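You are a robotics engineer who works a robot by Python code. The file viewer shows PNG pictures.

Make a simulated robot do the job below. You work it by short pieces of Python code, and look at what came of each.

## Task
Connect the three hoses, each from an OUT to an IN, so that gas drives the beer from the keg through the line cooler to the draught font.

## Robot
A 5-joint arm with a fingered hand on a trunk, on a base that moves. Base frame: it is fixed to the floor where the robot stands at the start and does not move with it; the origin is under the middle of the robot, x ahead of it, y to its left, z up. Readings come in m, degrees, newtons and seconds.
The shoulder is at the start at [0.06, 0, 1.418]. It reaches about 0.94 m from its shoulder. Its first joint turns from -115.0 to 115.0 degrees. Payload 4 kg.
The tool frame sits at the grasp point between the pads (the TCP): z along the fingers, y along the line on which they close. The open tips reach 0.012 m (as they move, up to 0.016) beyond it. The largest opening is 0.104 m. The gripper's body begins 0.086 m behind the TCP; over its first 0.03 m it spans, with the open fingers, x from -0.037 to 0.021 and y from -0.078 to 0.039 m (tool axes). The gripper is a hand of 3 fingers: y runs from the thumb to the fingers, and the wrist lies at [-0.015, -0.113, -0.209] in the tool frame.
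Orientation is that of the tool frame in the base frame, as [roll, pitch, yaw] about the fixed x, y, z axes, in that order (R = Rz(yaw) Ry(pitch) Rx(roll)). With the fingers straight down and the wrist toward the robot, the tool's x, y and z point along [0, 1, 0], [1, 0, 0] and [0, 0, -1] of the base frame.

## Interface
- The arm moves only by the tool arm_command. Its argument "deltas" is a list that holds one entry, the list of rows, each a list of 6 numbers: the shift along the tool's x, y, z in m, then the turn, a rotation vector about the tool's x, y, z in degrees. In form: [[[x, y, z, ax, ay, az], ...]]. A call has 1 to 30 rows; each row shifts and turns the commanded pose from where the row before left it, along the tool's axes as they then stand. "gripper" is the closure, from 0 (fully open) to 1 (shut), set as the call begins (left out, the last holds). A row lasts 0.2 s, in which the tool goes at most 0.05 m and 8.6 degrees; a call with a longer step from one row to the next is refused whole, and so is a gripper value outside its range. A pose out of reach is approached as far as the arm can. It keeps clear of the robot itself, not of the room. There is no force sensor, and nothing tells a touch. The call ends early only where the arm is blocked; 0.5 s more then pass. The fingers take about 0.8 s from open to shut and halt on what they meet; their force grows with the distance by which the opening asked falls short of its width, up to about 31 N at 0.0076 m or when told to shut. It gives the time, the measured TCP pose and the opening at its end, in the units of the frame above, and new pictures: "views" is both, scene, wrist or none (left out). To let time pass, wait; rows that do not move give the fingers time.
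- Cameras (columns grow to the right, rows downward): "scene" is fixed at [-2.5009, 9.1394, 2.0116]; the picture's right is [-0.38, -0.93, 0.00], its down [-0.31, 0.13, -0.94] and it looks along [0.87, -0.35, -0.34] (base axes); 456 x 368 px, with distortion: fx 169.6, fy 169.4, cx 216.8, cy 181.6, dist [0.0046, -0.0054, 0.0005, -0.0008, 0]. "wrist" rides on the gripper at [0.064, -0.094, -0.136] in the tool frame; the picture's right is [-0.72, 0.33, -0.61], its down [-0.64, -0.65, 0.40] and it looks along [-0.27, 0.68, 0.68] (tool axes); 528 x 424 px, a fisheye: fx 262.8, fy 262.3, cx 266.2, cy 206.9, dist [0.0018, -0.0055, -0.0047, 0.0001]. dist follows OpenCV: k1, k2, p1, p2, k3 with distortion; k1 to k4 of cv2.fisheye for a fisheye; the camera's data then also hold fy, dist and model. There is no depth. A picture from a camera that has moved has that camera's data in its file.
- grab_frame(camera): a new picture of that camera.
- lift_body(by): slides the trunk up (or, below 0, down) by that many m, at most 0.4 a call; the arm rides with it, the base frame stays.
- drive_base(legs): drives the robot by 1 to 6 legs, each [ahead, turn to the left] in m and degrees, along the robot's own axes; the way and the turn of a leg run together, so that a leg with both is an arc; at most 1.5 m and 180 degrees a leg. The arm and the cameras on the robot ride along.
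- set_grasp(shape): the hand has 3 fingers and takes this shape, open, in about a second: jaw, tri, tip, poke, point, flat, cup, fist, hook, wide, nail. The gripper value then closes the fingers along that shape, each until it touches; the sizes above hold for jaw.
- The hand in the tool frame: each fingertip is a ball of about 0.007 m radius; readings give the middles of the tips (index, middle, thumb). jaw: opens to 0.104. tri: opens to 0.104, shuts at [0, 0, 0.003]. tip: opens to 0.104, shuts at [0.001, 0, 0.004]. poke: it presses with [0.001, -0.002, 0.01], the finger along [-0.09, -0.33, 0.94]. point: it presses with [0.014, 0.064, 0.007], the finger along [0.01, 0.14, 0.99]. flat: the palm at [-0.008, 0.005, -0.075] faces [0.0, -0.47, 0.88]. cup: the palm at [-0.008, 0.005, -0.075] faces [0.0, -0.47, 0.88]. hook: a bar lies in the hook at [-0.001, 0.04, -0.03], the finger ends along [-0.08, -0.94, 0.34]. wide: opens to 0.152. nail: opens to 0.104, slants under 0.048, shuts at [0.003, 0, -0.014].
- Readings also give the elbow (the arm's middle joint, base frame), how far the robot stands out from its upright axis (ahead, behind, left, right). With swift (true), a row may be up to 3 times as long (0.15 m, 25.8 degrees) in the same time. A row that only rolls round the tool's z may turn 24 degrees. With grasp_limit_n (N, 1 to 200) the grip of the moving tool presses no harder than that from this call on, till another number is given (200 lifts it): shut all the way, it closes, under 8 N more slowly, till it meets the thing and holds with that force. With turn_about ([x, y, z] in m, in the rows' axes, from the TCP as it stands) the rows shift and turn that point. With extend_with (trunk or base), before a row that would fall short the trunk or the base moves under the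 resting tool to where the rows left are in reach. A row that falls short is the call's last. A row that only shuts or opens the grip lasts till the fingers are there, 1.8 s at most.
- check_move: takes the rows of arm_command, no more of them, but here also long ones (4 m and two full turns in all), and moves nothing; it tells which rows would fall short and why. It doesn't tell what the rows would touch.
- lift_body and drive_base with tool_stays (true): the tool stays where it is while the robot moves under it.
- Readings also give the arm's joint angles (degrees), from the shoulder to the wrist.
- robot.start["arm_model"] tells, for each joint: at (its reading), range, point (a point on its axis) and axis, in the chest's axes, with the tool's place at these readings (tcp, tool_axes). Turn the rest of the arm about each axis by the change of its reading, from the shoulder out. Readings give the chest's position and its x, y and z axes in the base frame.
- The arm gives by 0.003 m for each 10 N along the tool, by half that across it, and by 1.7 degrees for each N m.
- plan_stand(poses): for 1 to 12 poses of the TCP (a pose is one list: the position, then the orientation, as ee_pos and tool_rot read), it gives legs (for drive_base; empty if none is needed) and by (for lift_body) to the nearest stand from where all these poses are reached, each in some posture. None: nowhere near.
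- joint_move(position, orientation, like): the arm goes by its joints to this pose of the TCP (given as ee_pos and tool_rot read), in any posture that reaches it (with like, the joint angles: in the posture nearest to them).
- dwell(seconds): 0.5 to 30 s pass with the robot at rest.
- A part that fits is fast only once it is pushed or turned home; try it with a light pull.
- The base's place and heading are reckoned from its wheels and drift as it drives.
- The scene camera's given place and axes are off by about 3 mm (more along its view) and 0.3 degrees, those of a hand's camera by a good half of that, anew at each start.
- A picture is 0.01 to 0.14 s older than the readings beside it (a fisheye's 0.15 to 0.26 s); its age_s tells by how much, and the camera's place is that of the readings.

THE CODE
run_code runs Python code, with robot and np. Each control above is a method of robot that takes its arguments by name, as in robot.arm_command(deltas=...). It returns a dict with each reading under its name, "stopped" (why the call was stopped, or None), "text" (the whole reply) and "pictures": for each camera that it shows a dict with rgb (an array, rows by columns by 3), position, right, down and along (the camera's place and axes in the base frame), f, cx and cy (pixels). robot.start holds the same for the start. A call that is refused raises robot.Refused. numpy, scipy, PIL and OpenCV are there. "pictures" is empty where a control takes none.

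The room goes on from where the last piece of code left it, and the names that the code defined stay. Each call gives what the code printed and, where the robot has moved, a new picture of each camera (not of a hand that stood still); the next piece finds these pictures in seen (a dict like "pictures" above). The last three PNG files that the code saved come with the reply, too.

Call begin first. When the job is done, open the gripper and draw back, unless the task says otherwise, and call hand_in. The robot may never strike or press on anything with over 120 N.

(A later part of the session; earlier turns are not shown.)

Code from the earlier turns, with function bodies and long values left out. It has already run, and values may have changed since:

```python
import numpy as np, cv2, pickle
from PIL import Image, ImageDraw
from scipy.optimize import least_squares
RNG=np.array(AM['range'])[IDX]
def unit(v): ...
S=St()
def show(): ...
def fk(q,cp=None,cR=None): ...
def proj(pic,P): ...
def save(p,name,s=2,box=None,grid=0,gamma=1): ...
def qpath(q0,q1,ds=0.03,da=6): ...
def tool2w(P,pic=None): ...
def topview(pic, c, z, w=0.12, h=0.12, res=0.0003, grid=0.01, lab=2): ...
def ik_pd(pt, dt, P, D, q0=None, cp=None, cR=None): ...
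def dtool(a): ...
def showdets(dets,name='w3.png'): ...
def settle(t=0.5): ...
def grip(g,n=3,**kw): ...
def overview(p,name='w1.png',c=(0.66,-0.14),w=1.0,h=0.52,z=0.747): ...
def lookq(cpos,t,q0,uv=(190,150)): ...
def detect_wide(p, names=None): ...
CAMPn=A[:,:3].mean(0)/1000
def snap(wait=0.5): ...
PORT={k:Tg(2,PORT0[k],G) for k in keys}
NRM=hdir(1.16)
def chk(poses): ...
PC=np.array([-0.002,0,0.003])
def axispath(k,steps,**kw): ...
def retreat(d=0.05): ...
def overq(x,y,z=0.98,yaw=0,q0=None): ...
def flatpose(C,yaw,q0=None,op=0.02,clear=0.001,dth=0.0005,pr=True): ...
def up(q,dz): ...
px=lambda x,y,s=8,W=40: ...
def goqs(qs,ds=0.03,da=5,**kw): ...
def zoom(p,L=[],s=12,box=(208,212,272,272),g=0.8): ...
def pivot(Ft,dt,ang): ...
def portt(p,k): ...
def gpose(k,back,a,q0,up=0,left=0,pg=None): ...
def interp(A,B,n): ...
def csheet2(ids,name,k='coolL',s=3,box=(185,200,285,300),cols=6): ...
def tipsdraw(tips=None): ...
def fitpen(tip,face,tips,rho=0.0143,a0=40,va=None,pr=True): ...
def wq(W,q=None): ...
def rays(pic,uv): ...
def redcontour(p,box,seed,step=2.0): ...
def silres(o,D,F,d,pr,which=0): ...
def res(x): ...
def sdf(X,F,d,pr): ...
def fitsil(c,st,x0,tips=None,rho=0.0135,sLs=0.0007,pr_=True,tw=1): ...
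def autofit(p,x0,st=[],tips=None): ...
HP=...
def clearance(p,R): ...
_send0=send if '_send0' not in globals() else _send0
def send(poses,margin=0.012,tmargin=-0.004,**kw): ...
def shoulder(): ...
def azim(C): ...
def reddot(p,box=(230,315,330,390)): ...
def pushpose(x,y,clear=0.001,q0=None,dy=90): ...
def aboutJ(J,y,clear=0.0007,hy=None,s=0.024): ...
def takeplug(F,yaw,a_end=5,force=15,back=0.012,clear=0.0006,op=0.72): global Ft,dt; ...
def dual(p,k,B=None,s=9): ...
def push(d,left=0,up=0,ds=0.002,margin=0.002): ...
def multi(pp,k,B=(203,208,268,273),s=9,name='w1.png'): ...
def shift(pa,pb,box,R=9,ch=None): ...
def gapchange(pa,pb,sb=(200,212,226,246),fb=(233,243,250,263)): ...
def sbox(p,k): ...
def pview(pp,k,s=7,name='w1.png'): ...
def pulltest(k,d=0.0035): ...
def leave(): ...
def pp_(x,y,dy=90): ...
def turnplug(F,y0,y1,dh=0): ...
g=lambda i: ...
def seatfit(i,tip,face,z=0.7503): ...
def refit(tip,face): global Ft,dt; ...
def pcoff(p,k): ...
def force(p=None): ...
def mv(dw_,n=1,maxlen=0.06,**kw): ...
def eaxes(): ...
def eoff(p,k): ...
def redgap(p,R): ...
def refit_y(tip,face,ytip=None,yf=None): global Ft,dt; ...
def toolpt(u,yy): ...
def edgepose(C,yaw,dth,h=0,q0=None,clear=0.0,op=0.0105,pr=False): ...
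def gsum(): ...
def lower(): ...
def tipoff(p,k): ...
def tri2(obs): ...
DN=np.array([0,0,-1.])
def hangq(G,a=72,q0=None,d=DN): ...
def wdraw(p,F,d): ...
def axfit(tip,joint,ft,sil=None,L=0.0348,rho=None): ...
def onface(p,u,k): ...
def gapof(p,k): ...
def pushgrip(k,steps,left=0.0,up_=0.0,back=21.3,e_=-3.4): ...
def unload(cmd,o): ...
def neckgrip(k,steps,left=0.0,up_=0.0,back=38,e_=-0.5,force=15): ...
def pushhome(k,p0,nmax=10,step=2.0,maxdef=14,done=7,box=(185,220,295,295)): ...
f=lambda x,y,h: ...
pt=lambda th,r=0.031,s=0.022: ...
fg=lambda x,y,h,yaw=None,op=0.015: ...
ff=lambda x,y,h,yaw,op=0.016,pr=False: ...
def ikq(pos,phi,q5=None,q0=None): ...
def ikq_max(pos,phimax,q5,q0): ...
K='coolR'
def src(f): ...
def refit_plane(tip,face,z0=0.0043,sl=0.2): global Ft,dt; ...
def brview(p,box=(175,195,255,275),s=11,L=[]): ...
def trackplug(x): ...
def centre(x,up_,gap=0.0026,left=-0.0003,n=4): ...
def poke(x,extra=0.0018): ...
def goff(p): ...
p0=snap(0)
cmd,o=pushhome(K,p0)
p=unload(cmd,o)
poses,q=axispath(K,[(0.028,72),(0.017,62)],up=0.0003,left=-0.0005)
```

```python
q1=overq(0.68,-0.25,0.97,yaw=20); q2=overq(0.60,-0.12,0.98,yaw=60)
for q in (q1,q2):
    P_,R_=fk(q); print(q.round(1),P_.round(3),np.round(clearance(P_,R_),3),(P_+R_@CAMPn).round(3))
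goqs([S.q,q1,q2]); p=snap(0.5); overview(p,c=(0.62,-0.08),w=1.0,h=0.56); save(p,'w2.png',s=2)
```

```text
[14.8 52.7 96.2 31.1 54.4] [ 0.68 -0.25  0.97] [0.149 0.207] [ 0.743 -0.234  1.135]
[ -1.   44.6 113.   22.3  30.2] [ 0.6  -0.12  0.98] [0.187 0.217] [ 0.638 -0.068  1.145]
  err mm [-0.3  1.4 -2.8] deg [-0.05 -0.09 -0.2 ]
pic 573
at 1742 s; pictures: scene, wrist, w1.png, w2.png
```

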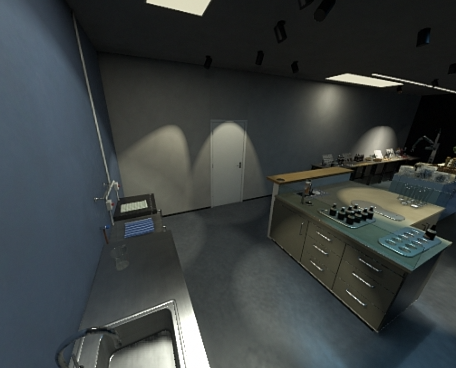

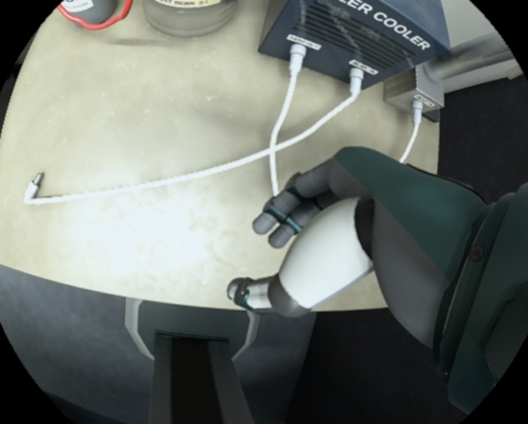

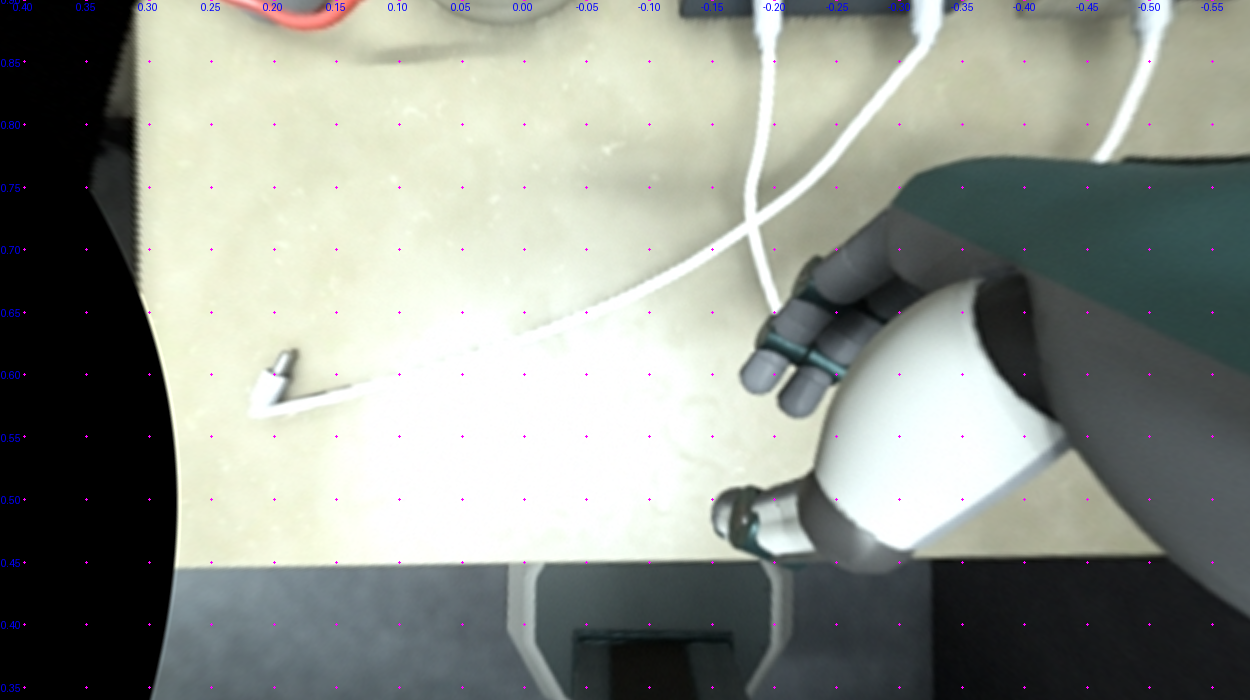

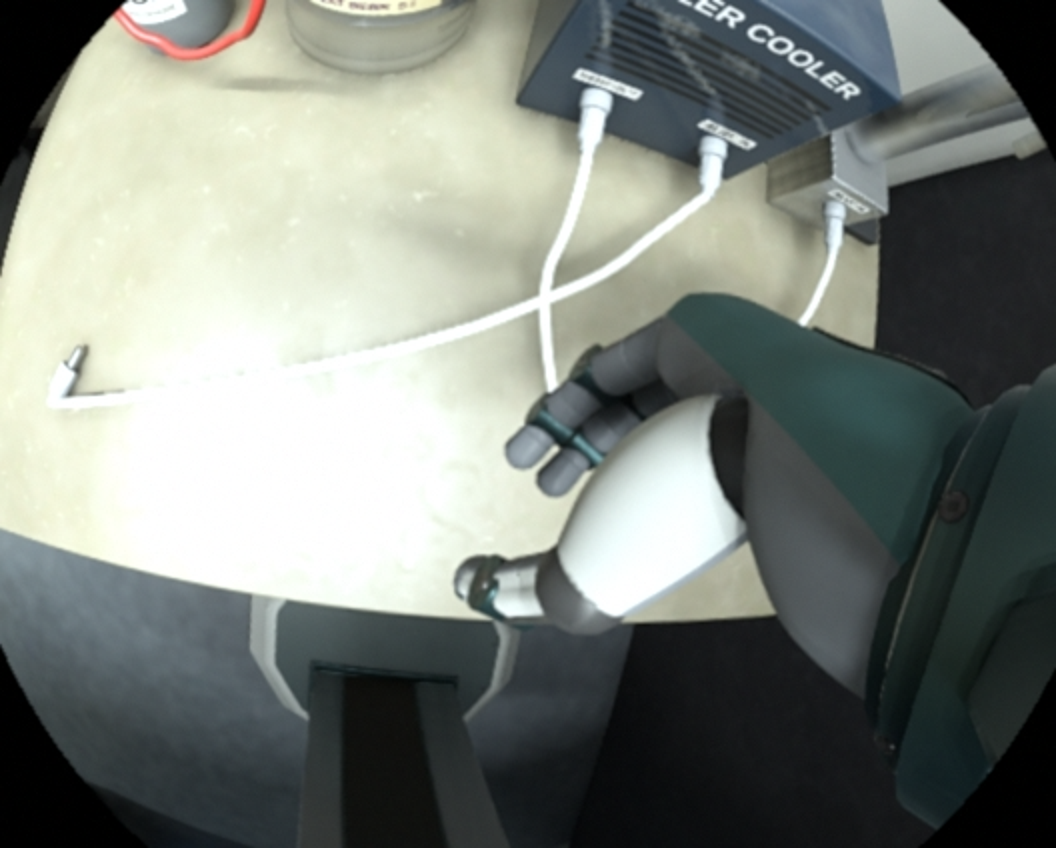

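```python
K='kegout'
print(RNG); print(S.r['text'][:900]); print(shoulder())
def trystand(bx,by,cz,G=(0.41,0.10,0.722),a=72):
    cp=S.cp+np.array([bx-S.base[0],by-S.base[1],0]); cp[2]=cz
    az=np.degrees(np.arctan2(G[1]-by,G[0]-bx-0.06))
    qh,c1=ik_pd(PC,dtool(a),np.array(G),DN,[-az,20,120,-10,-28],cp=cp)
    qk,c2=ik_pd(PC,dtool(a),PORT[K]-NRM*0.03,NRM,[-10,40,100,-80,-20],cp=cp)
    P_,R_=fk(qh,cp); P2,R2=fk(qk,cp)
    print((bx,by,cz),'hang',qh.round(0),round(c1,3),'-x az %.0f'%np.degrees(np.arctan2(-R_[1,0],-R_[0,0])),'| keg',qk.round(0),round(c2,3),'x',R2[:,0].round(2),'y',R2[:,1].round(2))
for bx,by in ((0.129,-0.149),(0.05,-0.15),(0.0,-0.15),(0.05,-0.25)):
    for cz in (1.31,1.2,1.1,1.0):
        trystand(bx,by,cz)
```

```text
[[-112.  112.]
 [ -18.  155.]
 [   2.  147.]
 [-115.  115.]
 [-172.  172.]]
t: 1742.0
ee_pos: [0.5996, -0.1183, 0.9772]
tool_rot: [-143.1, 0.0, 59.8]
opening: 0.0388
shape: jaw
fingertips: [[0.0064, 0.0262, 0.0041], [-0.0111, 0.0262, 0.0045], [-0.001, -0.0267, 0.0037]]
joint angles: [-1.2, 45.0, 0.0, 113.1, 0.0, 21.7, 30.6]
elbow: [0.4547, -0.1491, 1.5292]
trunk travel left (down, up): [-0.827, 0.163]
robot x, y, heading: [0.1289, -0.1491, -0.8]
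stands out: [0.551, 0.286, 0.326, 0.326]
chest position: [0.1287, -0.1511, 1.3139]
chest axes: [[0.9999, -0.0139, -0.0001], [0.0139, 0.9999, -0.0001], [0.0001, 0.0001, 1.0]]
[ 0.1887 -0.1519]
(0.129, -0.149, 1.31) hang [-51.  92. 115. -68. -28.] 0.0 -x az -18 | keg [ -14.   97.   69. -114.  -48.] 0.131 x [ 0.3   0.76 -0.58] y [-0.01  0.61  0.79]
(0.129, -0.149, 1.2) hang [-51.  73. 133. -67. -28.] 0.0 -x az -18 | keg [ -15.   77.   90. -114.  -49.] 0.521 x [ 0.29  0.75 -0.6 ] y [0.01 0.62 0.78]
(0.129, -0.149, 1.1) hang [-51.  53. 146. -60. -28.] 0.04 -x az -18 | keg [ -14.   62.  101. -112.  -48.] 0.0 x [ 0.3   0.76 -0.58] y [-0.01  0.61  0.79]
(0.129, -0.149, 1.0) hang [-50.  27. 146. -27. -28.] 3.769 -x az -16 | keg [ -14.   47.  109. -104.  -48.] 0.0 x [ 0.3   0.76 -0.58] y [-0.01  0.61  0.79]
(0.05, -0.15, 1.31) hang [-42.  89. 108. -58. -28.] 0.0 -x az -27 | keg [-13. 106.  43. -98. -46.] 0.0 x [ 0.3   0.78 -0.56] y [-0.01  0.58  0.81]
(0.05, -0.15, 1.2) hang [-42.  70. 126. -57. -28.] 0.0 -x az -27 | keg [ -13.   84.   70. -103.  -46.] 0.0 x [ 0.3   0.78 -0.56] y [-0.01  0.58  0.81]
(0.05, -0.15, 1.1) hang [-42.  51. 138. -50. -28.] 0.0 -x az -27 | keg [ -13.   68.   83. -100.  -46.] 0.0 x [ 0.3   0.78 -0.56] y [-0.01  0.58  0.81]
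(0.05, -0.15, 1.0) hang [-42.  29. 146. -35. -28.] 0.0 -x az -27 | keg [-13.  55.  90. -94. -46.] 0.0 x [ 0.3   0.78 -0.56] y [-0.01  0.58  0.81]
(0.0, -0.15, 1.31) hang [-37.  88. 103. -52. -28.] 0.0 -x az -31 | keg [-12. 119.  12. -78. -45.] 1.051 x [ 0.28  0.78 -0.56] y [0.02 0.58 0.81]
(0.0, -0.15, 1.2) hang [-37.  70. 120. -50. -28.] 0.0 -x az -31 | keg [-12.  91.  52. -92. -45.] 0.0 x [ 0.3   0.79 -0.54] y [-0.01  0.57  0.82]
(0.0, -0.15, 1.1) hang [-37.  51. 132. -44. -28.] 0.0 -x az -31 | keg [-12.  74.  68. -92. -45.] 0.0 x [ 0.3   0.79 -0.54] y [-0.01  0.57  0.82]
(0.0, -0.15, 1.0) hang [-37.  31. 139. -31. -28.] 0.0 -x az -31 | keg [-12.  61.  76. -87. -45.] 0.0 x [ 0.3   0.79 -0.54] y [-0.01  0.57  0.82]
(0.05, -0.25, 1.31) hang [-51.  88.  98. -47. -28.] 0.0 -x az -17 | keg [-21. 110.  32. -88. -59.] 0.0 x [ 0.3   0.66 -0.69] y [-0.01  0.72  0.69]
(0.05, -0.25, 1.2) hang [-51.  69. 115. -45. -28.] 0.0 -x az -17 | keg [-21.  85.  64. -96. -59.] 0.0 x [ 0.3   0.66 -0.69] y [-0.01  0.72  0.69]
(0.05, -0.25, 1.1) hang [-51.  52. 126. -39. -28.] 0.0 -x az -17 | keg [-21.  70.  77. -94. -59.] 0.0 x [ 0.3   0.66 -0.69] y [-0.01  0.72  0.69]
(0.05, -0.25, 1.0) hang [-51.  33. 133. -27. -28.] 0.0 -x az -17 | keg [-21.  56.  85. -88. -59.] 0.0 x [ 0.3   0.66 -0.69] y [-0.01  0.72  0.69]
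at 1742 s; pictures: none, as the robot has not moved
```

```python
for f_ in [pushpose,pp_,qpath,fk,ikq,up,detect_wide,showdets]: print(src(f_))
for G_ in ((0.41,0.10,0.722),(0.40,0.09,0.715),(0.38,0.06,0.70),(0.415,0.11,0.76)):
    qh=hangq(G_,72,[-51,92,115,-68,-28]); print(G_,qh.round(1))
    poses=qpath(S.q,qh,0.06,10); print(len(poses)); chk(poses)
```

```text
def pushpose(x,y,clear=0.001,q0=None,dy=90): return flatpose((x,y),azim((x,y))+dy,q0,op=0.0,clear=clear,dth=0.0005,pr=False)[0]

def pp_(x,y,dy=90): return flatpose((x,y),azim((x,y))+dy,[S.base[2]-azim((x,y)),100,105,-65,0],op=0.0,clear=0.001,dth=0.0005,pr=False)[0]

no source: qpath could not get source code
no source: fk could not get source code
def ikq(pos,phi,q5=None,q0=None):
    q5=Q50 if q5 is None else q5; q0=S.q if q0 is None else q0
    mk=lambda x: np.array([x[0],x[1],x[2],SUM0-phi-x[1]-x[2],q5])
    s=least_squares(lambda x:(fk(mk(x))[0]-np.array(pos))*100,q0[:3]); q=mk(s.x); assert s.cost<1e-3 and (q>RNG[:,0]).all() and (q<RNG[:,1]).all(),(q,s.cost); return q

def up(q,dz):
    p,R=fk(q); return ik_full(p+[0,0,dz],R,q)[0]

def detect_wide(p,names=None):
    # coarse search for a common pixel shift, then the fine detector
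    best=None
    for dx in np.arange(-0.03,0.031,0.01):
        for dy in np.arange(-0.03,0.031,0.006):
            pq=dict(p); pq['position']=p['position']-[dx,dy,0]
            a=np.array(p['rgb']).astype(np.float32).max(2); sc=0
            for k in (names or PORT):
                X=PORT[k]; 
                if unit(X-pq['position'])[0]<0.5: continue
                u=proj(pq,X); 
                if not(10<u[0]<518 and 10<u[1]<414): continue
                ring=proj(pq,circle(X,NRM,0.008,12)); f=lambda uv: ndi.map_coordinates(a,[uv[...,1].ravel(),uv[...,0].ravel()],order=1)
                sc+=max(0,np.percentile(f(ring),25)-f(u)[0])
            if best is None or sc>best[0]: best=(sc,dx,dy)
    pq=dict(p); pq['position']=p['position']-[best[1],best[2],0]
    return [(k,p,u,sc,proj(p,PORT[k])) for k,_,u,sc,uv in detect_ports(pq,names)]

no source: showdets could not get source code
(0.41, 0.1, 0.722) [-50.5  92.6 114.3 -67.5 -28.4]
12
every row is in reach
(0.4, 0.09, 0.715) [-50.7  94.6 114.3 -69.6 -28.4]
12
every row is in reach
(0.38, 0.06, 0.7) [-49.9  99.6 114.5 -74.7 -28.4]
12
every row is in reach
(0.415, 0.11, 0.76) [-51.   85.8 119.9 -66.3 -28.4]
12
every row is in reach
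at 1742 s; pictures: scene, wrist
```

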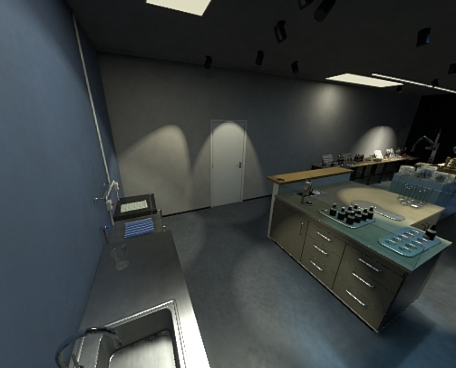

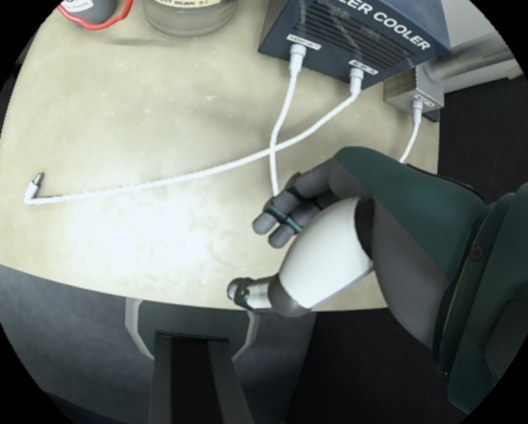

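```python
def strad(x,y,dy=90,q0=None,op=0.022): return flatpose((x,y),azim((x,y))+dy,[S.base[2]-azim((x,y)),100,105,-65,0] if q0 is None else q0,op=op,clear=0.0012,dth=0.0005,pr=True)[0]
qa=strad(0.595,0.115,dy=85); qu=up(qa,0.035); qv=up(qa,0.15)
goqs([S.q,qv,qu],gripper=0.70); p=snap(0.5)
Image.fromarray(topview(p,(0.58,0.12),0.746,0.36,0.30,0.0004,0.02,1)).save('w1.png')
```

```text
[-32.2  83.4  98.5 -40.4   3.8] a 2.4 cost 0.0 tips z [0.0091 0.0082 0.0087]
  err mm [ 1.9 -2.7 -2.1] deg [-0.21  0.02 -0.05]
pic 574
at 1747 s; pictures: scene, wrist, w1.png
```

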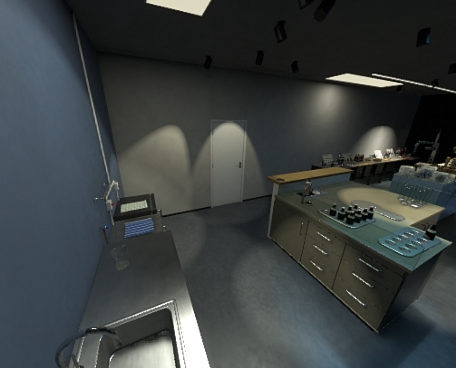

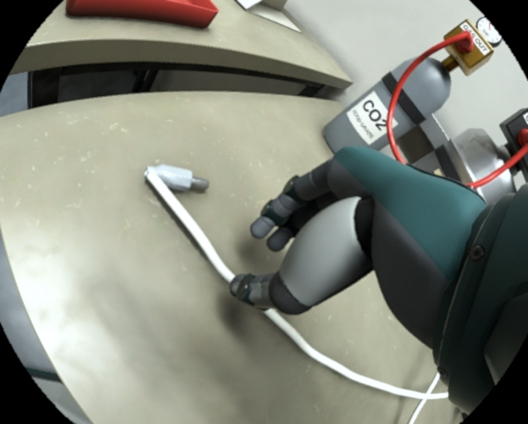

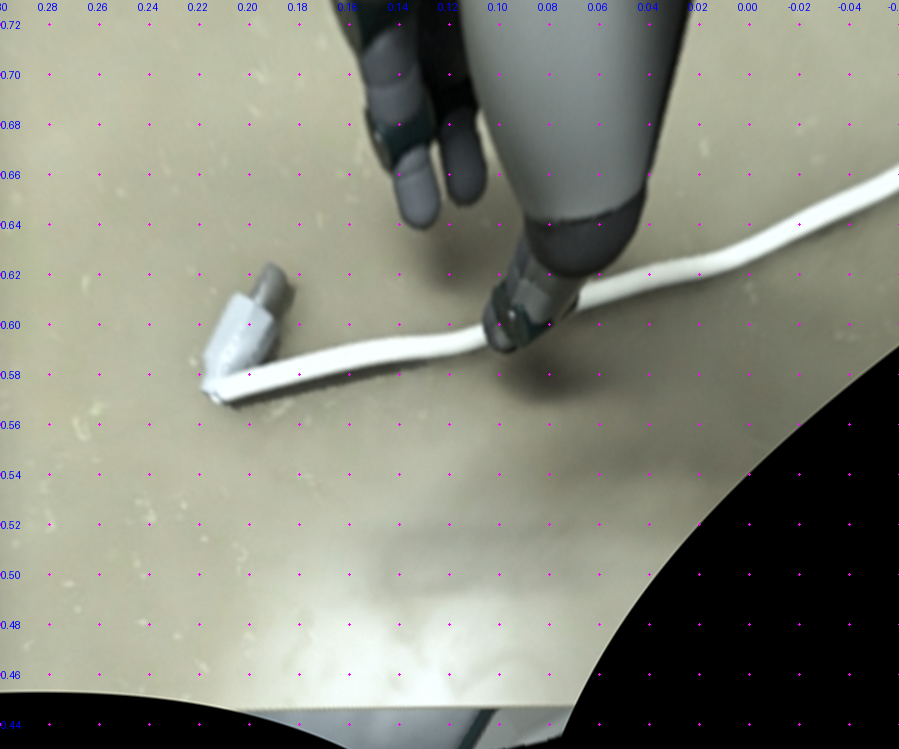

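```python
goqs([S.q,qa],ds=0.01); grip(0.80,3)
Q=[qa]
for (x_,y_,dy_) in ((0.56,0.094,88),(0.525,0.066,92)):
    Q.append(strad(x_,y_,dy_,Q[-1]))
goqs(Q,ds=0.008,da=3); p=snap(0.5); print(tool2w(np.array(S.r['fingertips']))[:,2])
Image.fromarray(topview(p,(0.55,0.06),0.746,0.44,0.34,0.0005,0.02,1)).save('w1.png')
```

```text
err mm [ 0.4  1.3 -0.9] deg [-0.08  0.21  0.05]
opening 0.0195 [ 0.0057  0.0171  0.0042 -0.0109  0.0183  0.0039 -0.0001 -0.0177  0.0031]
[-32.5  83.  105.  -45.7   0.2] a 0.1 cost 0.0 tips z [0.0084 0.0082 0.0087]
[-32.2  83.7 111.5 -53.1  -4.5] a -2.7 cost 0.0 tips z [0.0082 0.0088 0.0087]
  err mm [0.4 0.2 0.7] deg [ 0.24 -0.79  0.16]
pic 575
[0.7506 0.7518 0.7508]
at 1752 s; pictures: scene, wrist, w1.png
```

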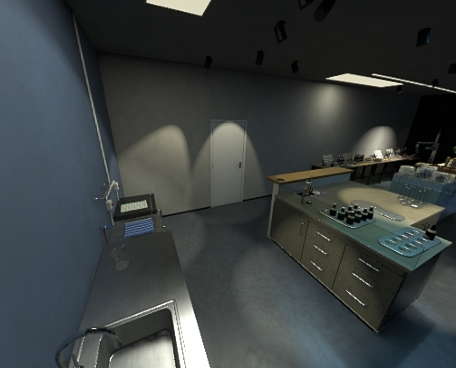

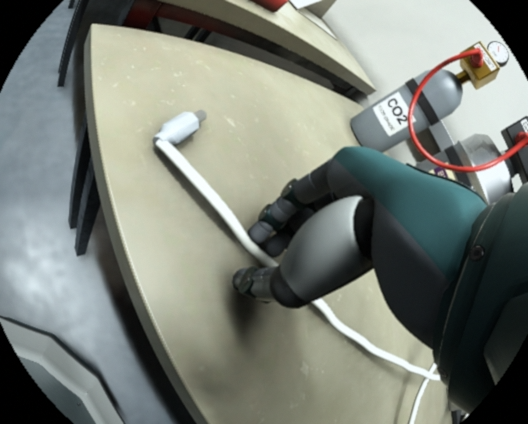

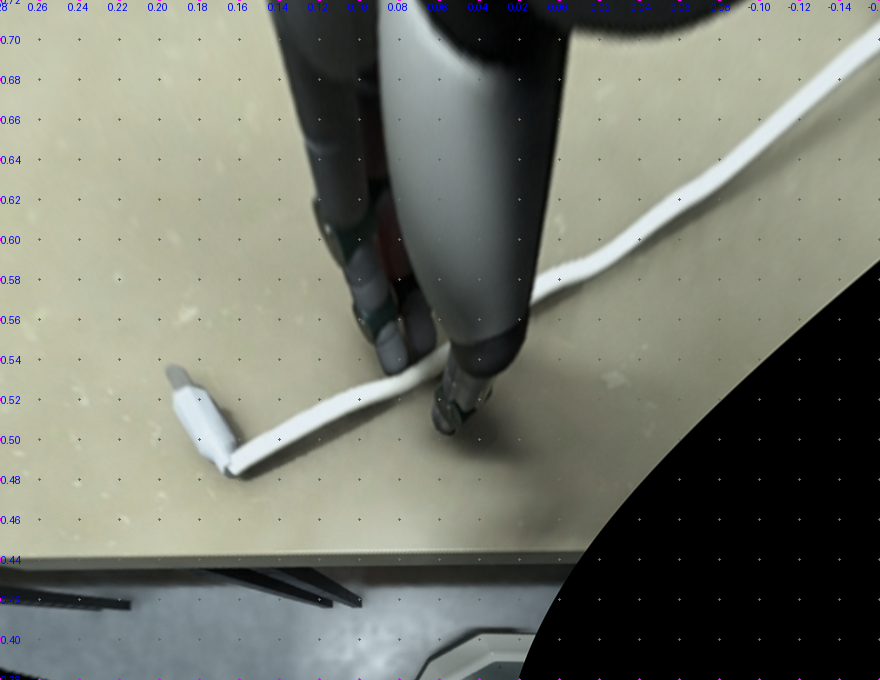

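```python
Q=[S.q]
for (x_,y_,dy_) in ((0.495,0.040,96),(0.470,0.012,100)):
    Q.append(strad(x_,y_,dy_,Q[-1]))
poses=sum([qpath(a,b,0.006,3) for a,b in zip(Q[:-1],Q[1:])],[])
if chk(poses): send(poses)
p=snap(1.0); print(tool2w(np.array(S.r['fingertips'])))
Image.fromarray(topview(p,(0.48,0.03),0.746,0.40,0.30,0.0005,0.02,1)).save('w1.png')
```

```text
[-31.6  85.4 116.6 -60.7  -9.1] a -5.7 cost 0.0 tips z [0.0082 0.0097 0.0087]
[-30.2  87.9 120.6 -68.2 -13.6] a -8.6 cost 0.0 tips z [0.0082 0.0105 0.0087]
every row is in reach
  err mm [-1.   1.3  1.5] deg [-0.27  0.39  0.02]
pic 576
[[0.4775 0.0279 0.75  ]
 [0.488  0.0168 0.7525]
 [0.4524 0.001  0.7505]]
at 1757 s; pictures: scene, wrist, w1.png
```

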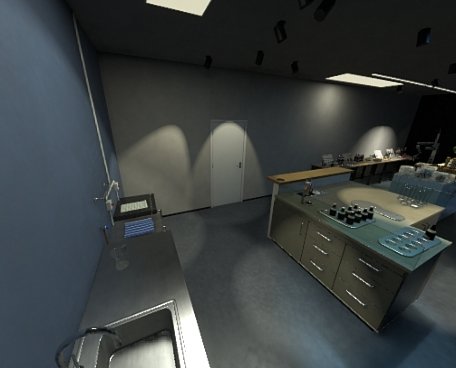

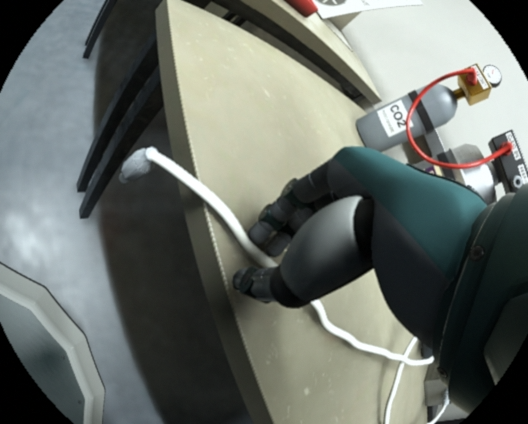

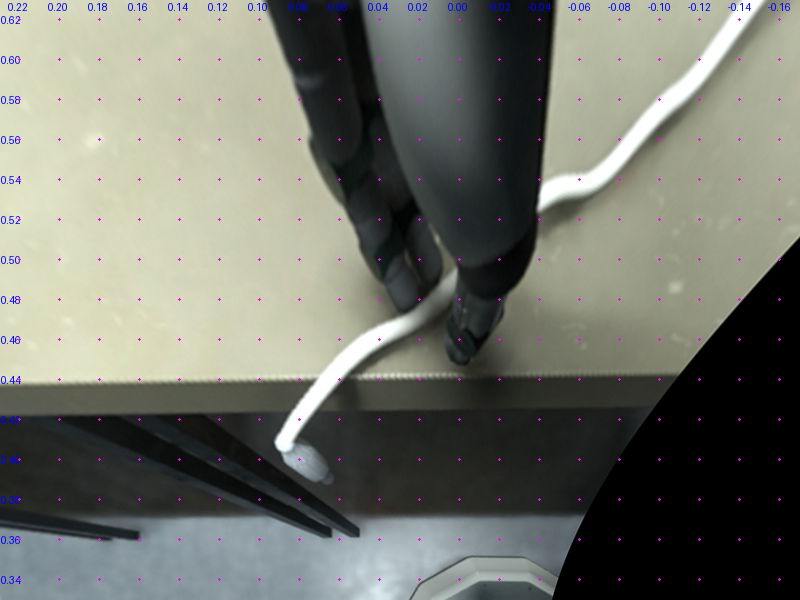

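```python
q1=strad(0.458,-0.002,102,S.q)
poses=qpath(S.q,q1,0.005,3)
if chk(poses): send(poses)
pA=snap(1.0)
grip(0.68,3); mv([0,0,0.04],4); pB=snap(1.5)
Image.fromarray(np.hstack([topview(x,(0.47,0.04),0.746,0.30,0.26,0.0004,0.02,1) for x in (pA,pB)])).save('w1.png')
```

```text
[-29.3  89.4 122.3 -72.  -15.8] a -10.2 cost 0.0 tips z [0.0082 0.011  0.0087]
every row is in reach
  err mm [ 1.1  0.  -0.2] deg [-0.16 -0.19  0.1 ]
pic 577
opening 0.0317 [ 0.0063  0.0251  0.0041 -0.0112  0.0247  0.0033  0.0001 -0.0244  0.0035]
pic 578
at 1768 s; pictures: scene, wrist, w1.png
```

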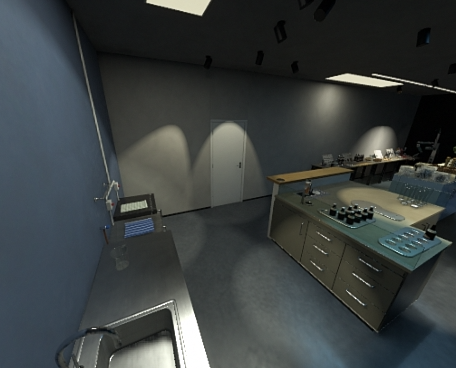

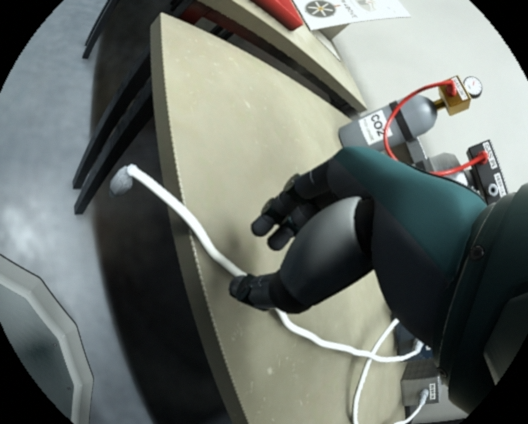

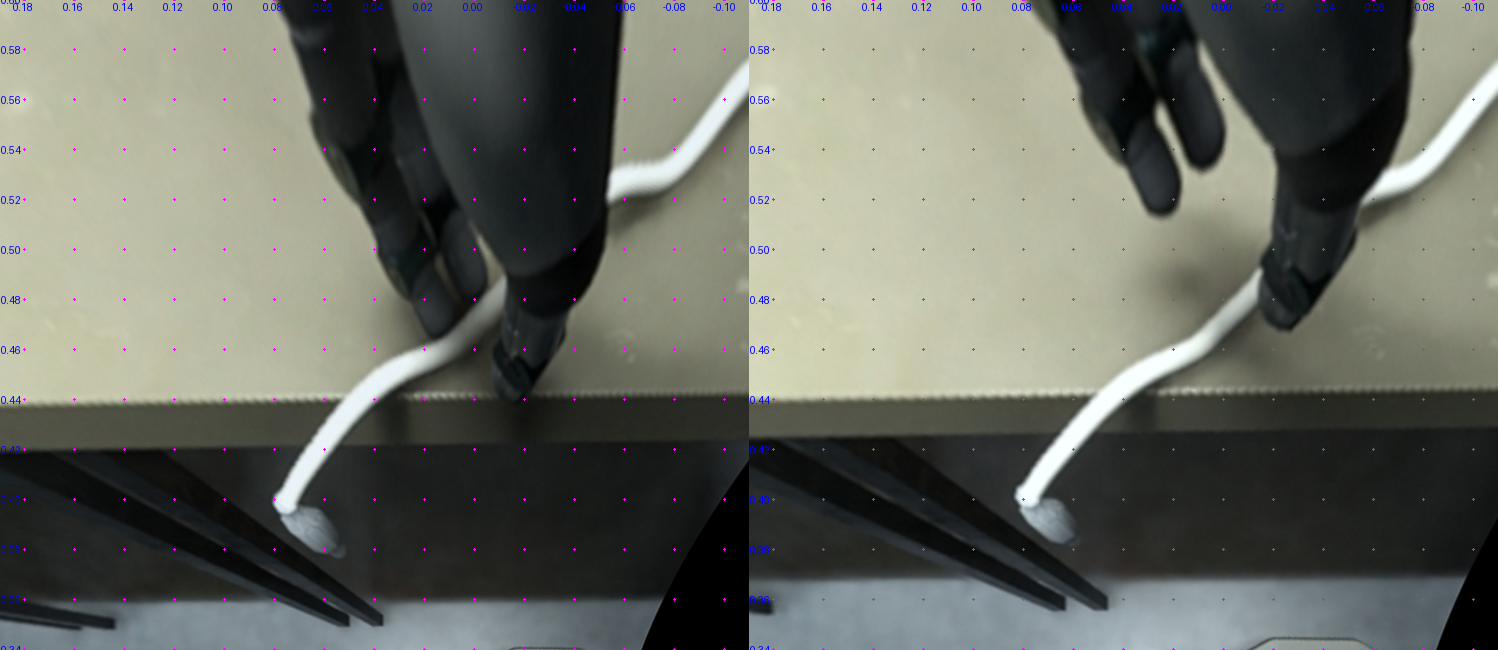

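```python
qh0=[-51,92,115,-68,-28]
q1=hangq((0.46,0.07,0.80),72,qh0); q2=hangq((0.403,0.08,0.775),72,qh0)
poses=qpath(S.q,q1,0.02,5); chk(poses); send(poses,gripper=0.60); pC=snap(1.0)
poses=qpath(S.q,q2,0.015,5); chk(poses); send(poses); pD=snap(1.0)
Jg=np.array([0.403,0.08,0.735]); ims=[]
for x in (pB,pC,pD):
    u=proj(x,Jg-[0,0,0.025]).round().astype(int); print(u,x['position'].round(3)); ims.append(zoom(x,[],7,(u[0]-42,u[1]-42,u[0]+42,u[1]+42),0.7))
Image.fromarray(np.hstack(ims)).save('w1.png')
```

```text
every row is in reach
  err mm [-1.8 -0.2  0.4] deg [ 0.08 -0.04 -0.23]
pic 579
every row is in reach
  err mm [1.7 1.4 1.5] deg [ 0.06 -0.13 -0.12]
pic 580
[118 186] [ 0.326 -0.001  0.913]
[128 236] [0.321 0.034 0.913]
[194 263] [0.273 0.026 0.888]
at 1772 s; pictures: scene, wrist, w1.png
```

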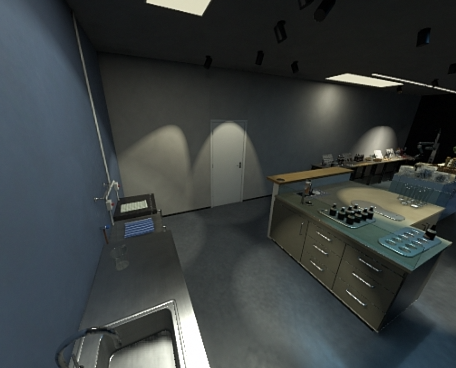

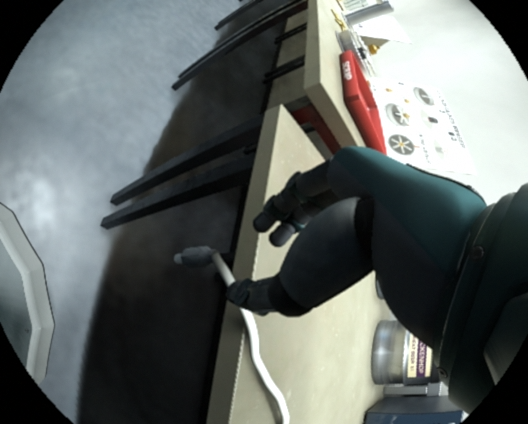

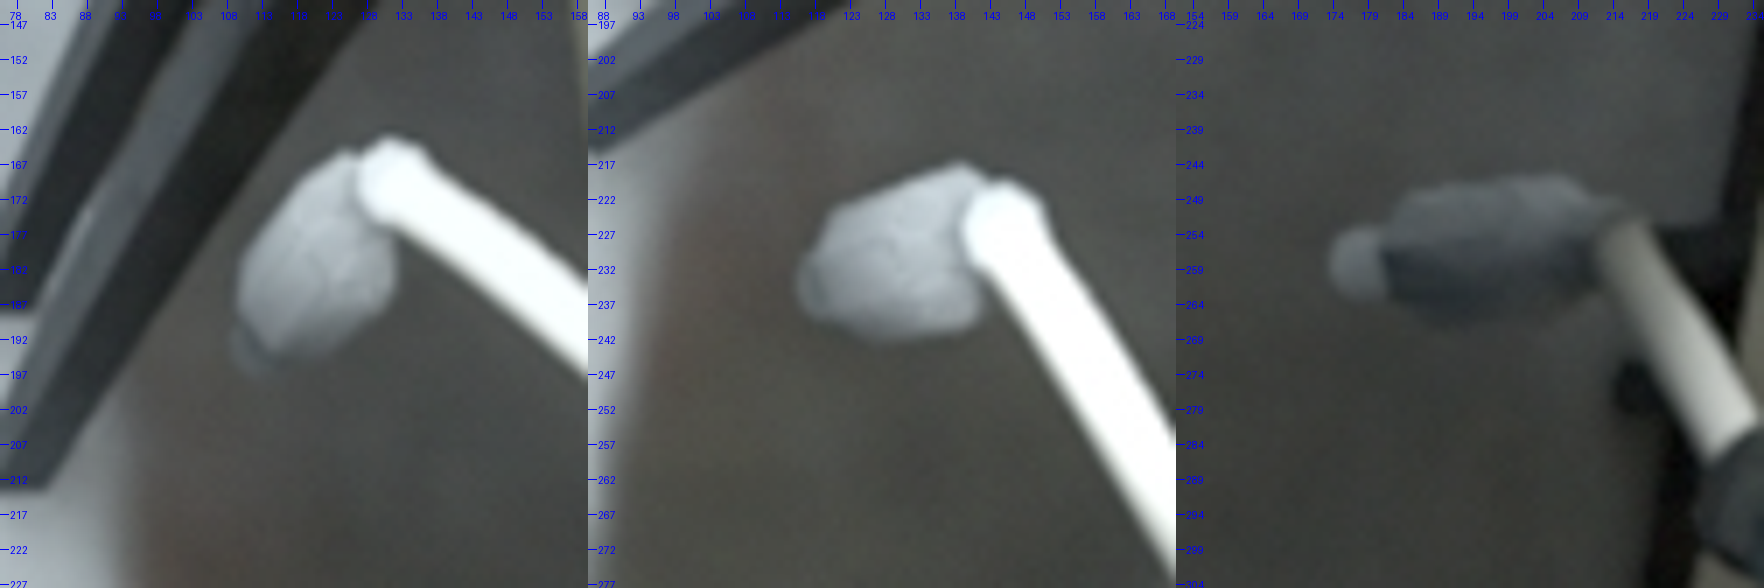

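```python
Jb,e1=tri2([(pB,(131.5,169.2)),(pC,(144.5,225.7)),(pD,(214.5,254.5))]); Tb,e2=tri2([(pB,(113,192.3)),(pC,(119.3,234)),(pD,(177.3,258))])
print(Jb,e1,Tb,e2,np.linalg.norm(Jb-Tb),unit(Tb-Jb))
# plumb model
def rs(J): 
    r=[]
    for x,uj,ut in ((pB,(131.5,169.2),(113,192.3)),(pC,(144.5,225.7),(119.3,234)),(pD,(214.5,254.5),(177.3,258))):
        r+=list(proj(x,J)-uj)+list(proj(x,J-[0,0,0.0525])-ut)
    return r
s=least_squares(rs,Jb); print(s.x,np.round(s.fun,1)); Jb=s.x; Fb=Jb-[0,0,0.0348]
ims=[]
for x in (pB,pC,pD):
    u=proj(x,Jb-[0,0,0.025]).round().astype(int); ims.append(zoom(x,wdraw(x,Fb,DN),7,(u[0]-42,u[1]-42,u[0]+42,u[1]+42),0.7))
Image.fromarray(np.hstack(ims)).save('w1.png')
```

```text
[0.4098 0.089  0.7257] [array([-0.5, -0.5]), array([0.7, 0.2]), array([-0.4,  0.4])] [0.4103 0.0887 0.671 ] [array([-0.8,  0. ]), array([ 0.9, -0.1]), array([-0.1,  0.4])] 0.05478700436859918 [ 0.0096 -0.0062 -0.9999]
[0.4094 0.0885 0.7261] [-0.7 -0.1 -0.9 -0.7  0.3  0.6  1.  -0.5 -0.7  0.8  0.6  0.1]
at 1772 s; pictures: w1.png
```

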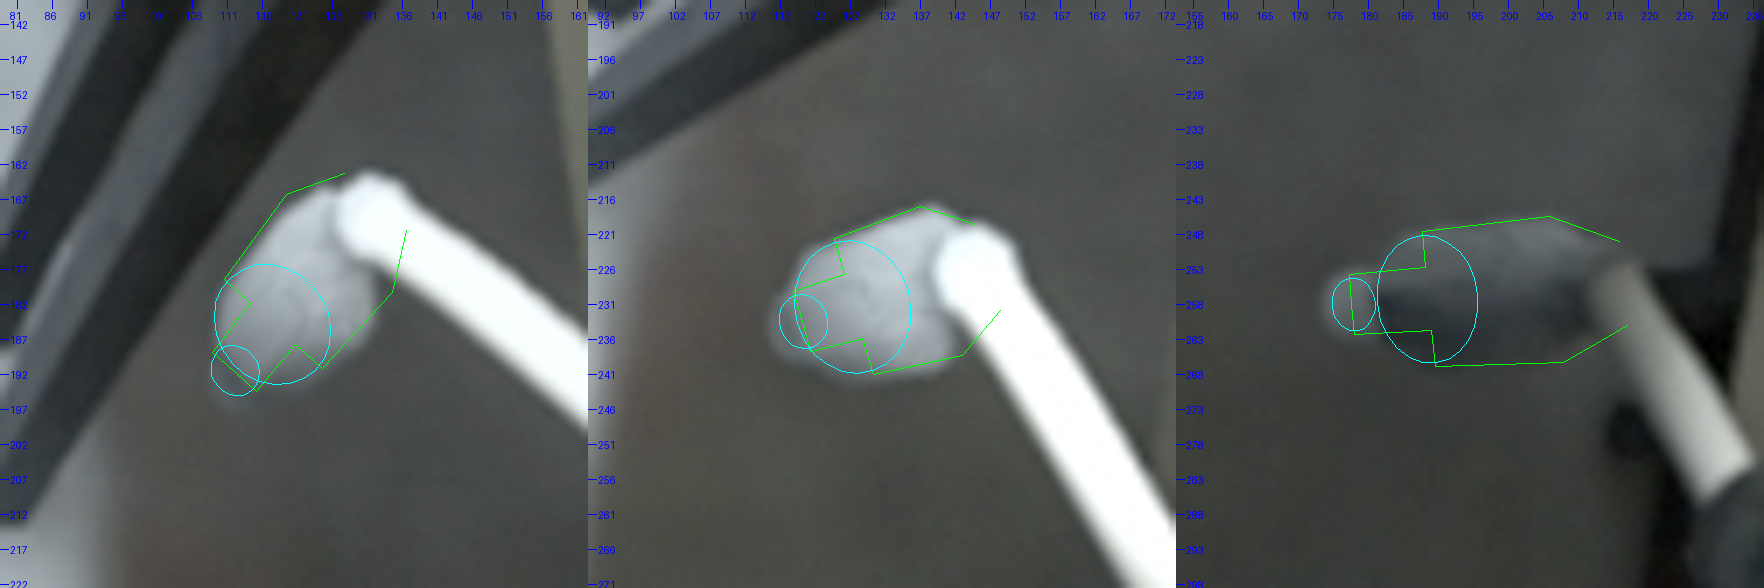

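```python
Jb=np.array([0.4096,0.0887,0.7258]); Fb=Jb-[0,0,0.0348]; Gb=Fb+[0,0,0.0125]
qg=hangq(Gb,72,S.q); P_,R_=fk(qg); W_=P_+HP@R_.T; m=W_[:,2]<0.75; print(qg.round(1),'max x of hand below table top',W_[m][:,0].max().round(4),len(HP)); print(HP.round(3)[m])
q3=hangq(Gb+[0,0,0.03],72,S.q)
poses=qpath(S.q,q3,0.008,3); chk(poses); _send0(poses,gripper=0.68); p=snap(1.0); print(pcoff(p,K),(p['tp']+p['tR']@PC-Gb)*1000)
Image.fromarray(zoom(p,wdraw(p,Fb,DN),8,(180,205,300,315),0.6)).save('w1.png')
```

```text
[-49.3  96.1 111.6 -68.3 -28.4] max x of hand below table top 0.4299 21
[[ 0.013  0.02   0.004]
 [-0.017  0.02   0.004]
 [ 0.     0.02   0.011]
 [ 0.    -0.02   0.01 ]
 [ 0.007 -0.025  0.003]
 [ 0.02   0.04  -0.04 ]]
every row is in reach
  err mm [-0.7 -0.2 -2.8] deg [ 0.18 -0.06 -0.03]
pic 581
[ 456.6  109.3 -289.3] [-1.4893 -0.1083 28.2536]
at 1776 s; pictures: scene, wrist, w1.png
```

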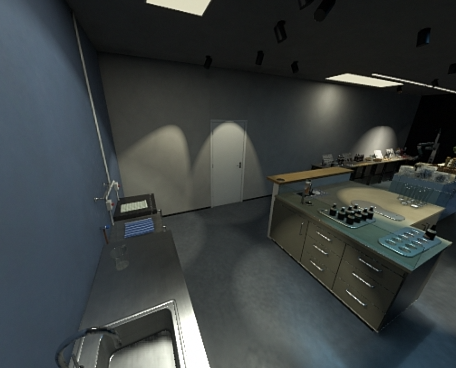

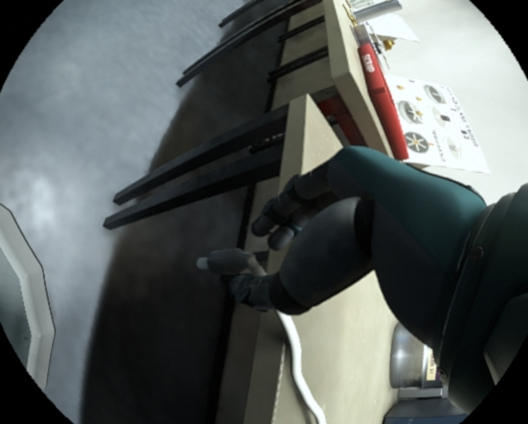

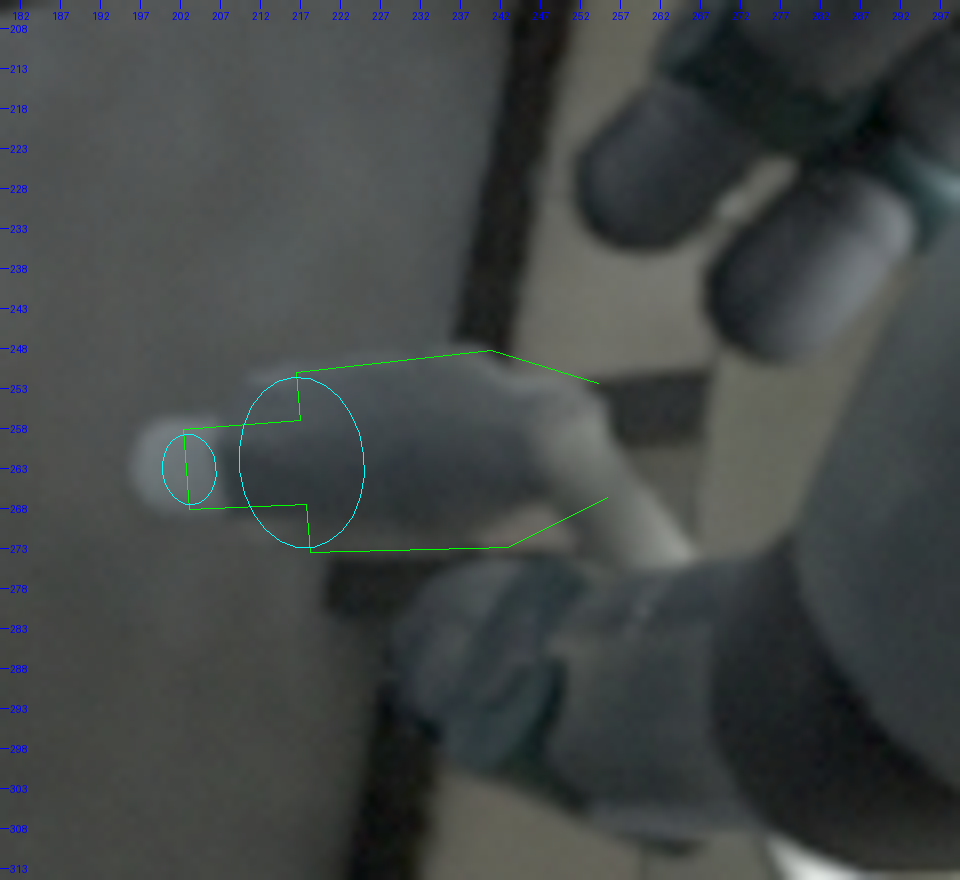

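```python
pE=p
OB=[(pB,(131.5,169.2),(113,192.3),0.5),(pC,(144.5,225.7),(119.3,234),0.5),(pD,(214.5,254.5),(177.3,258),0.7),(pE,(250.3,258.5),(200.3,262.5),1.5)]
def rs(J): 
    r=[]
    for x,uj,ut,w in OB: r+=list(w*(proj(x,J)-uj))+list(w*(proj(x,J-[0,0,0.0530])-ut))
    return r
s=least_squares(rs,Jb); print(s.x,np.round(s.fun,1)); assert np.linalg.norm(s.x-Jb)<0.006
Jb=s.x; Fb=Jb-[0,0,0.0348]; Gb=Fb+[0,0,0.0125]
qg=hangq(Gb,72,S.q); poses=qpath(S.q,qg,0.004,3); chk(poses); _send0(poses); p=snap(1.0); print((p['tp']+p['tR']@PC-Gb)*1000)
Image.fromarray(zoom(p,wdraw(p,Fb,DN),8,(190,205,310,315),0.55)).save('w1.png')
```

```text
[0.4091 0.0893 0.7246] [-0.9 -0.2 -0.9 -0.4 -0.3 -0.1  0.1 -0.6 -1.3 -0.1 -0.4 -0.5 -0.7  0.7  1.9 -0.1]
every row is in reach
  err mm [-0.2  0.2  1.6] deg [-0.45  0.15  0.12]
pic 582
[ 0.1203 -0.0461  2.4153]
at 1778 s; pictures: scene, wrist, w1.png
```

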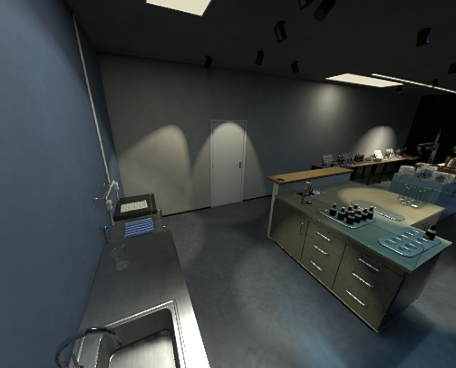

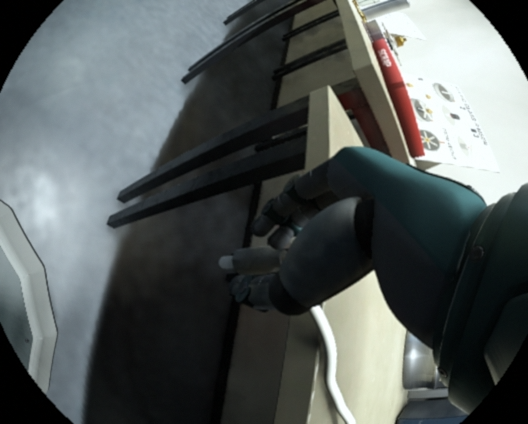

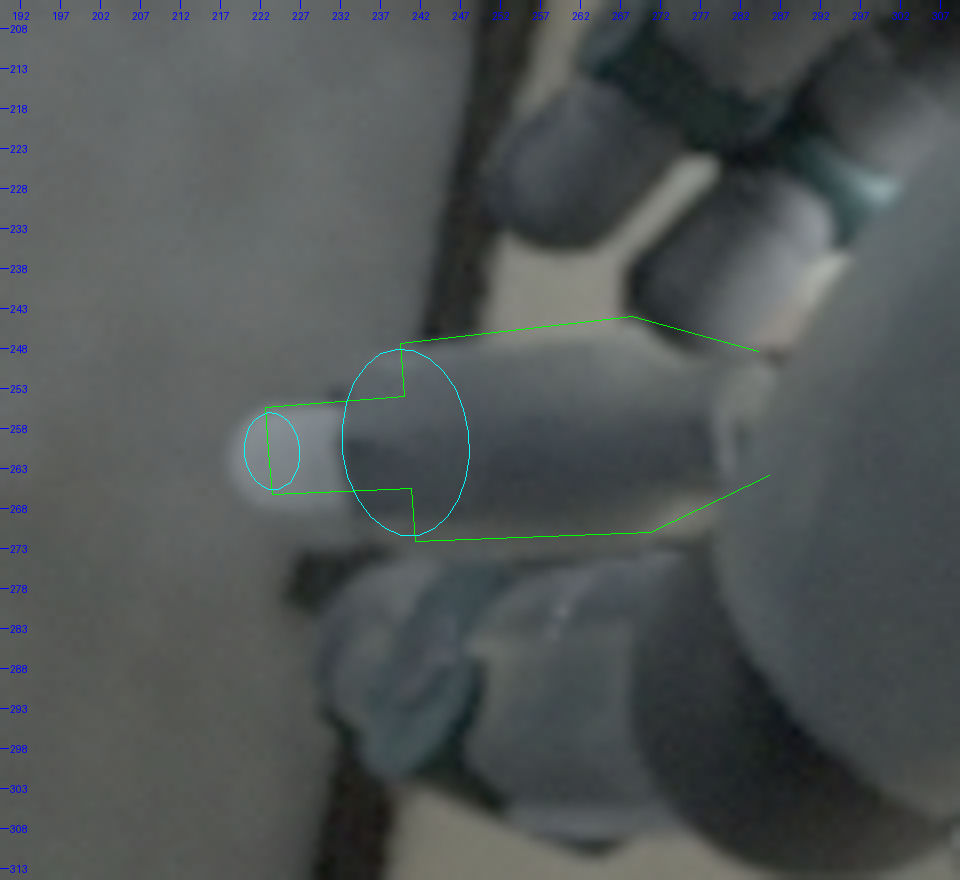

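```python
mv([0,0,-0.0017],1); p1=snap(0.5); print((p1['tp']+p1['tR']@PC-Gb)*1000)
grip(1,7,grasp_limit_n=3); p2=snap(0); print(gsum(),np.array(S.r['fingertips']).ravel())
grip(1,3,grasp_limit_n=15); p3=snap(0); print(gsum(),np.array(S.r['fingertips']).ravel())
Image.fromarray(np.hstack([zoom(x,wdraw(x,Fb,DN),6,(205,220,305,305),0.5) for x in (p1,p2,p3)])).save('w1.png')
```

```text
pic 583
[ 1.0102 -1.0801 -0.281 ]
opening 0.0112 [ 0.0063  0.011   0.0034 -0.0102  0.0125  0.0035  0.0006 -0.0154  0.0029]
pic 584
(np.float64(27.2), np.float64(-1.8)) [ 0.0063  0.011   0.0034 -0.0102  0.0125  0.0035  0.0006 -0.0154  0.0029]
opening 0.01 [ 0.0066  0.01    0.004  -0.0102  0.0125  0.0035  0.0002 -0.0134  0.0019]
pic 585
(np.float64(24.6), np.float64(-1.1)) [ 0.0066  0.01    0.004  -0.0102  0.0125  0.0035  0.0002 -0.0134  0.0019]
at 1783 s; pictures: scene, wrist, w1.png
```

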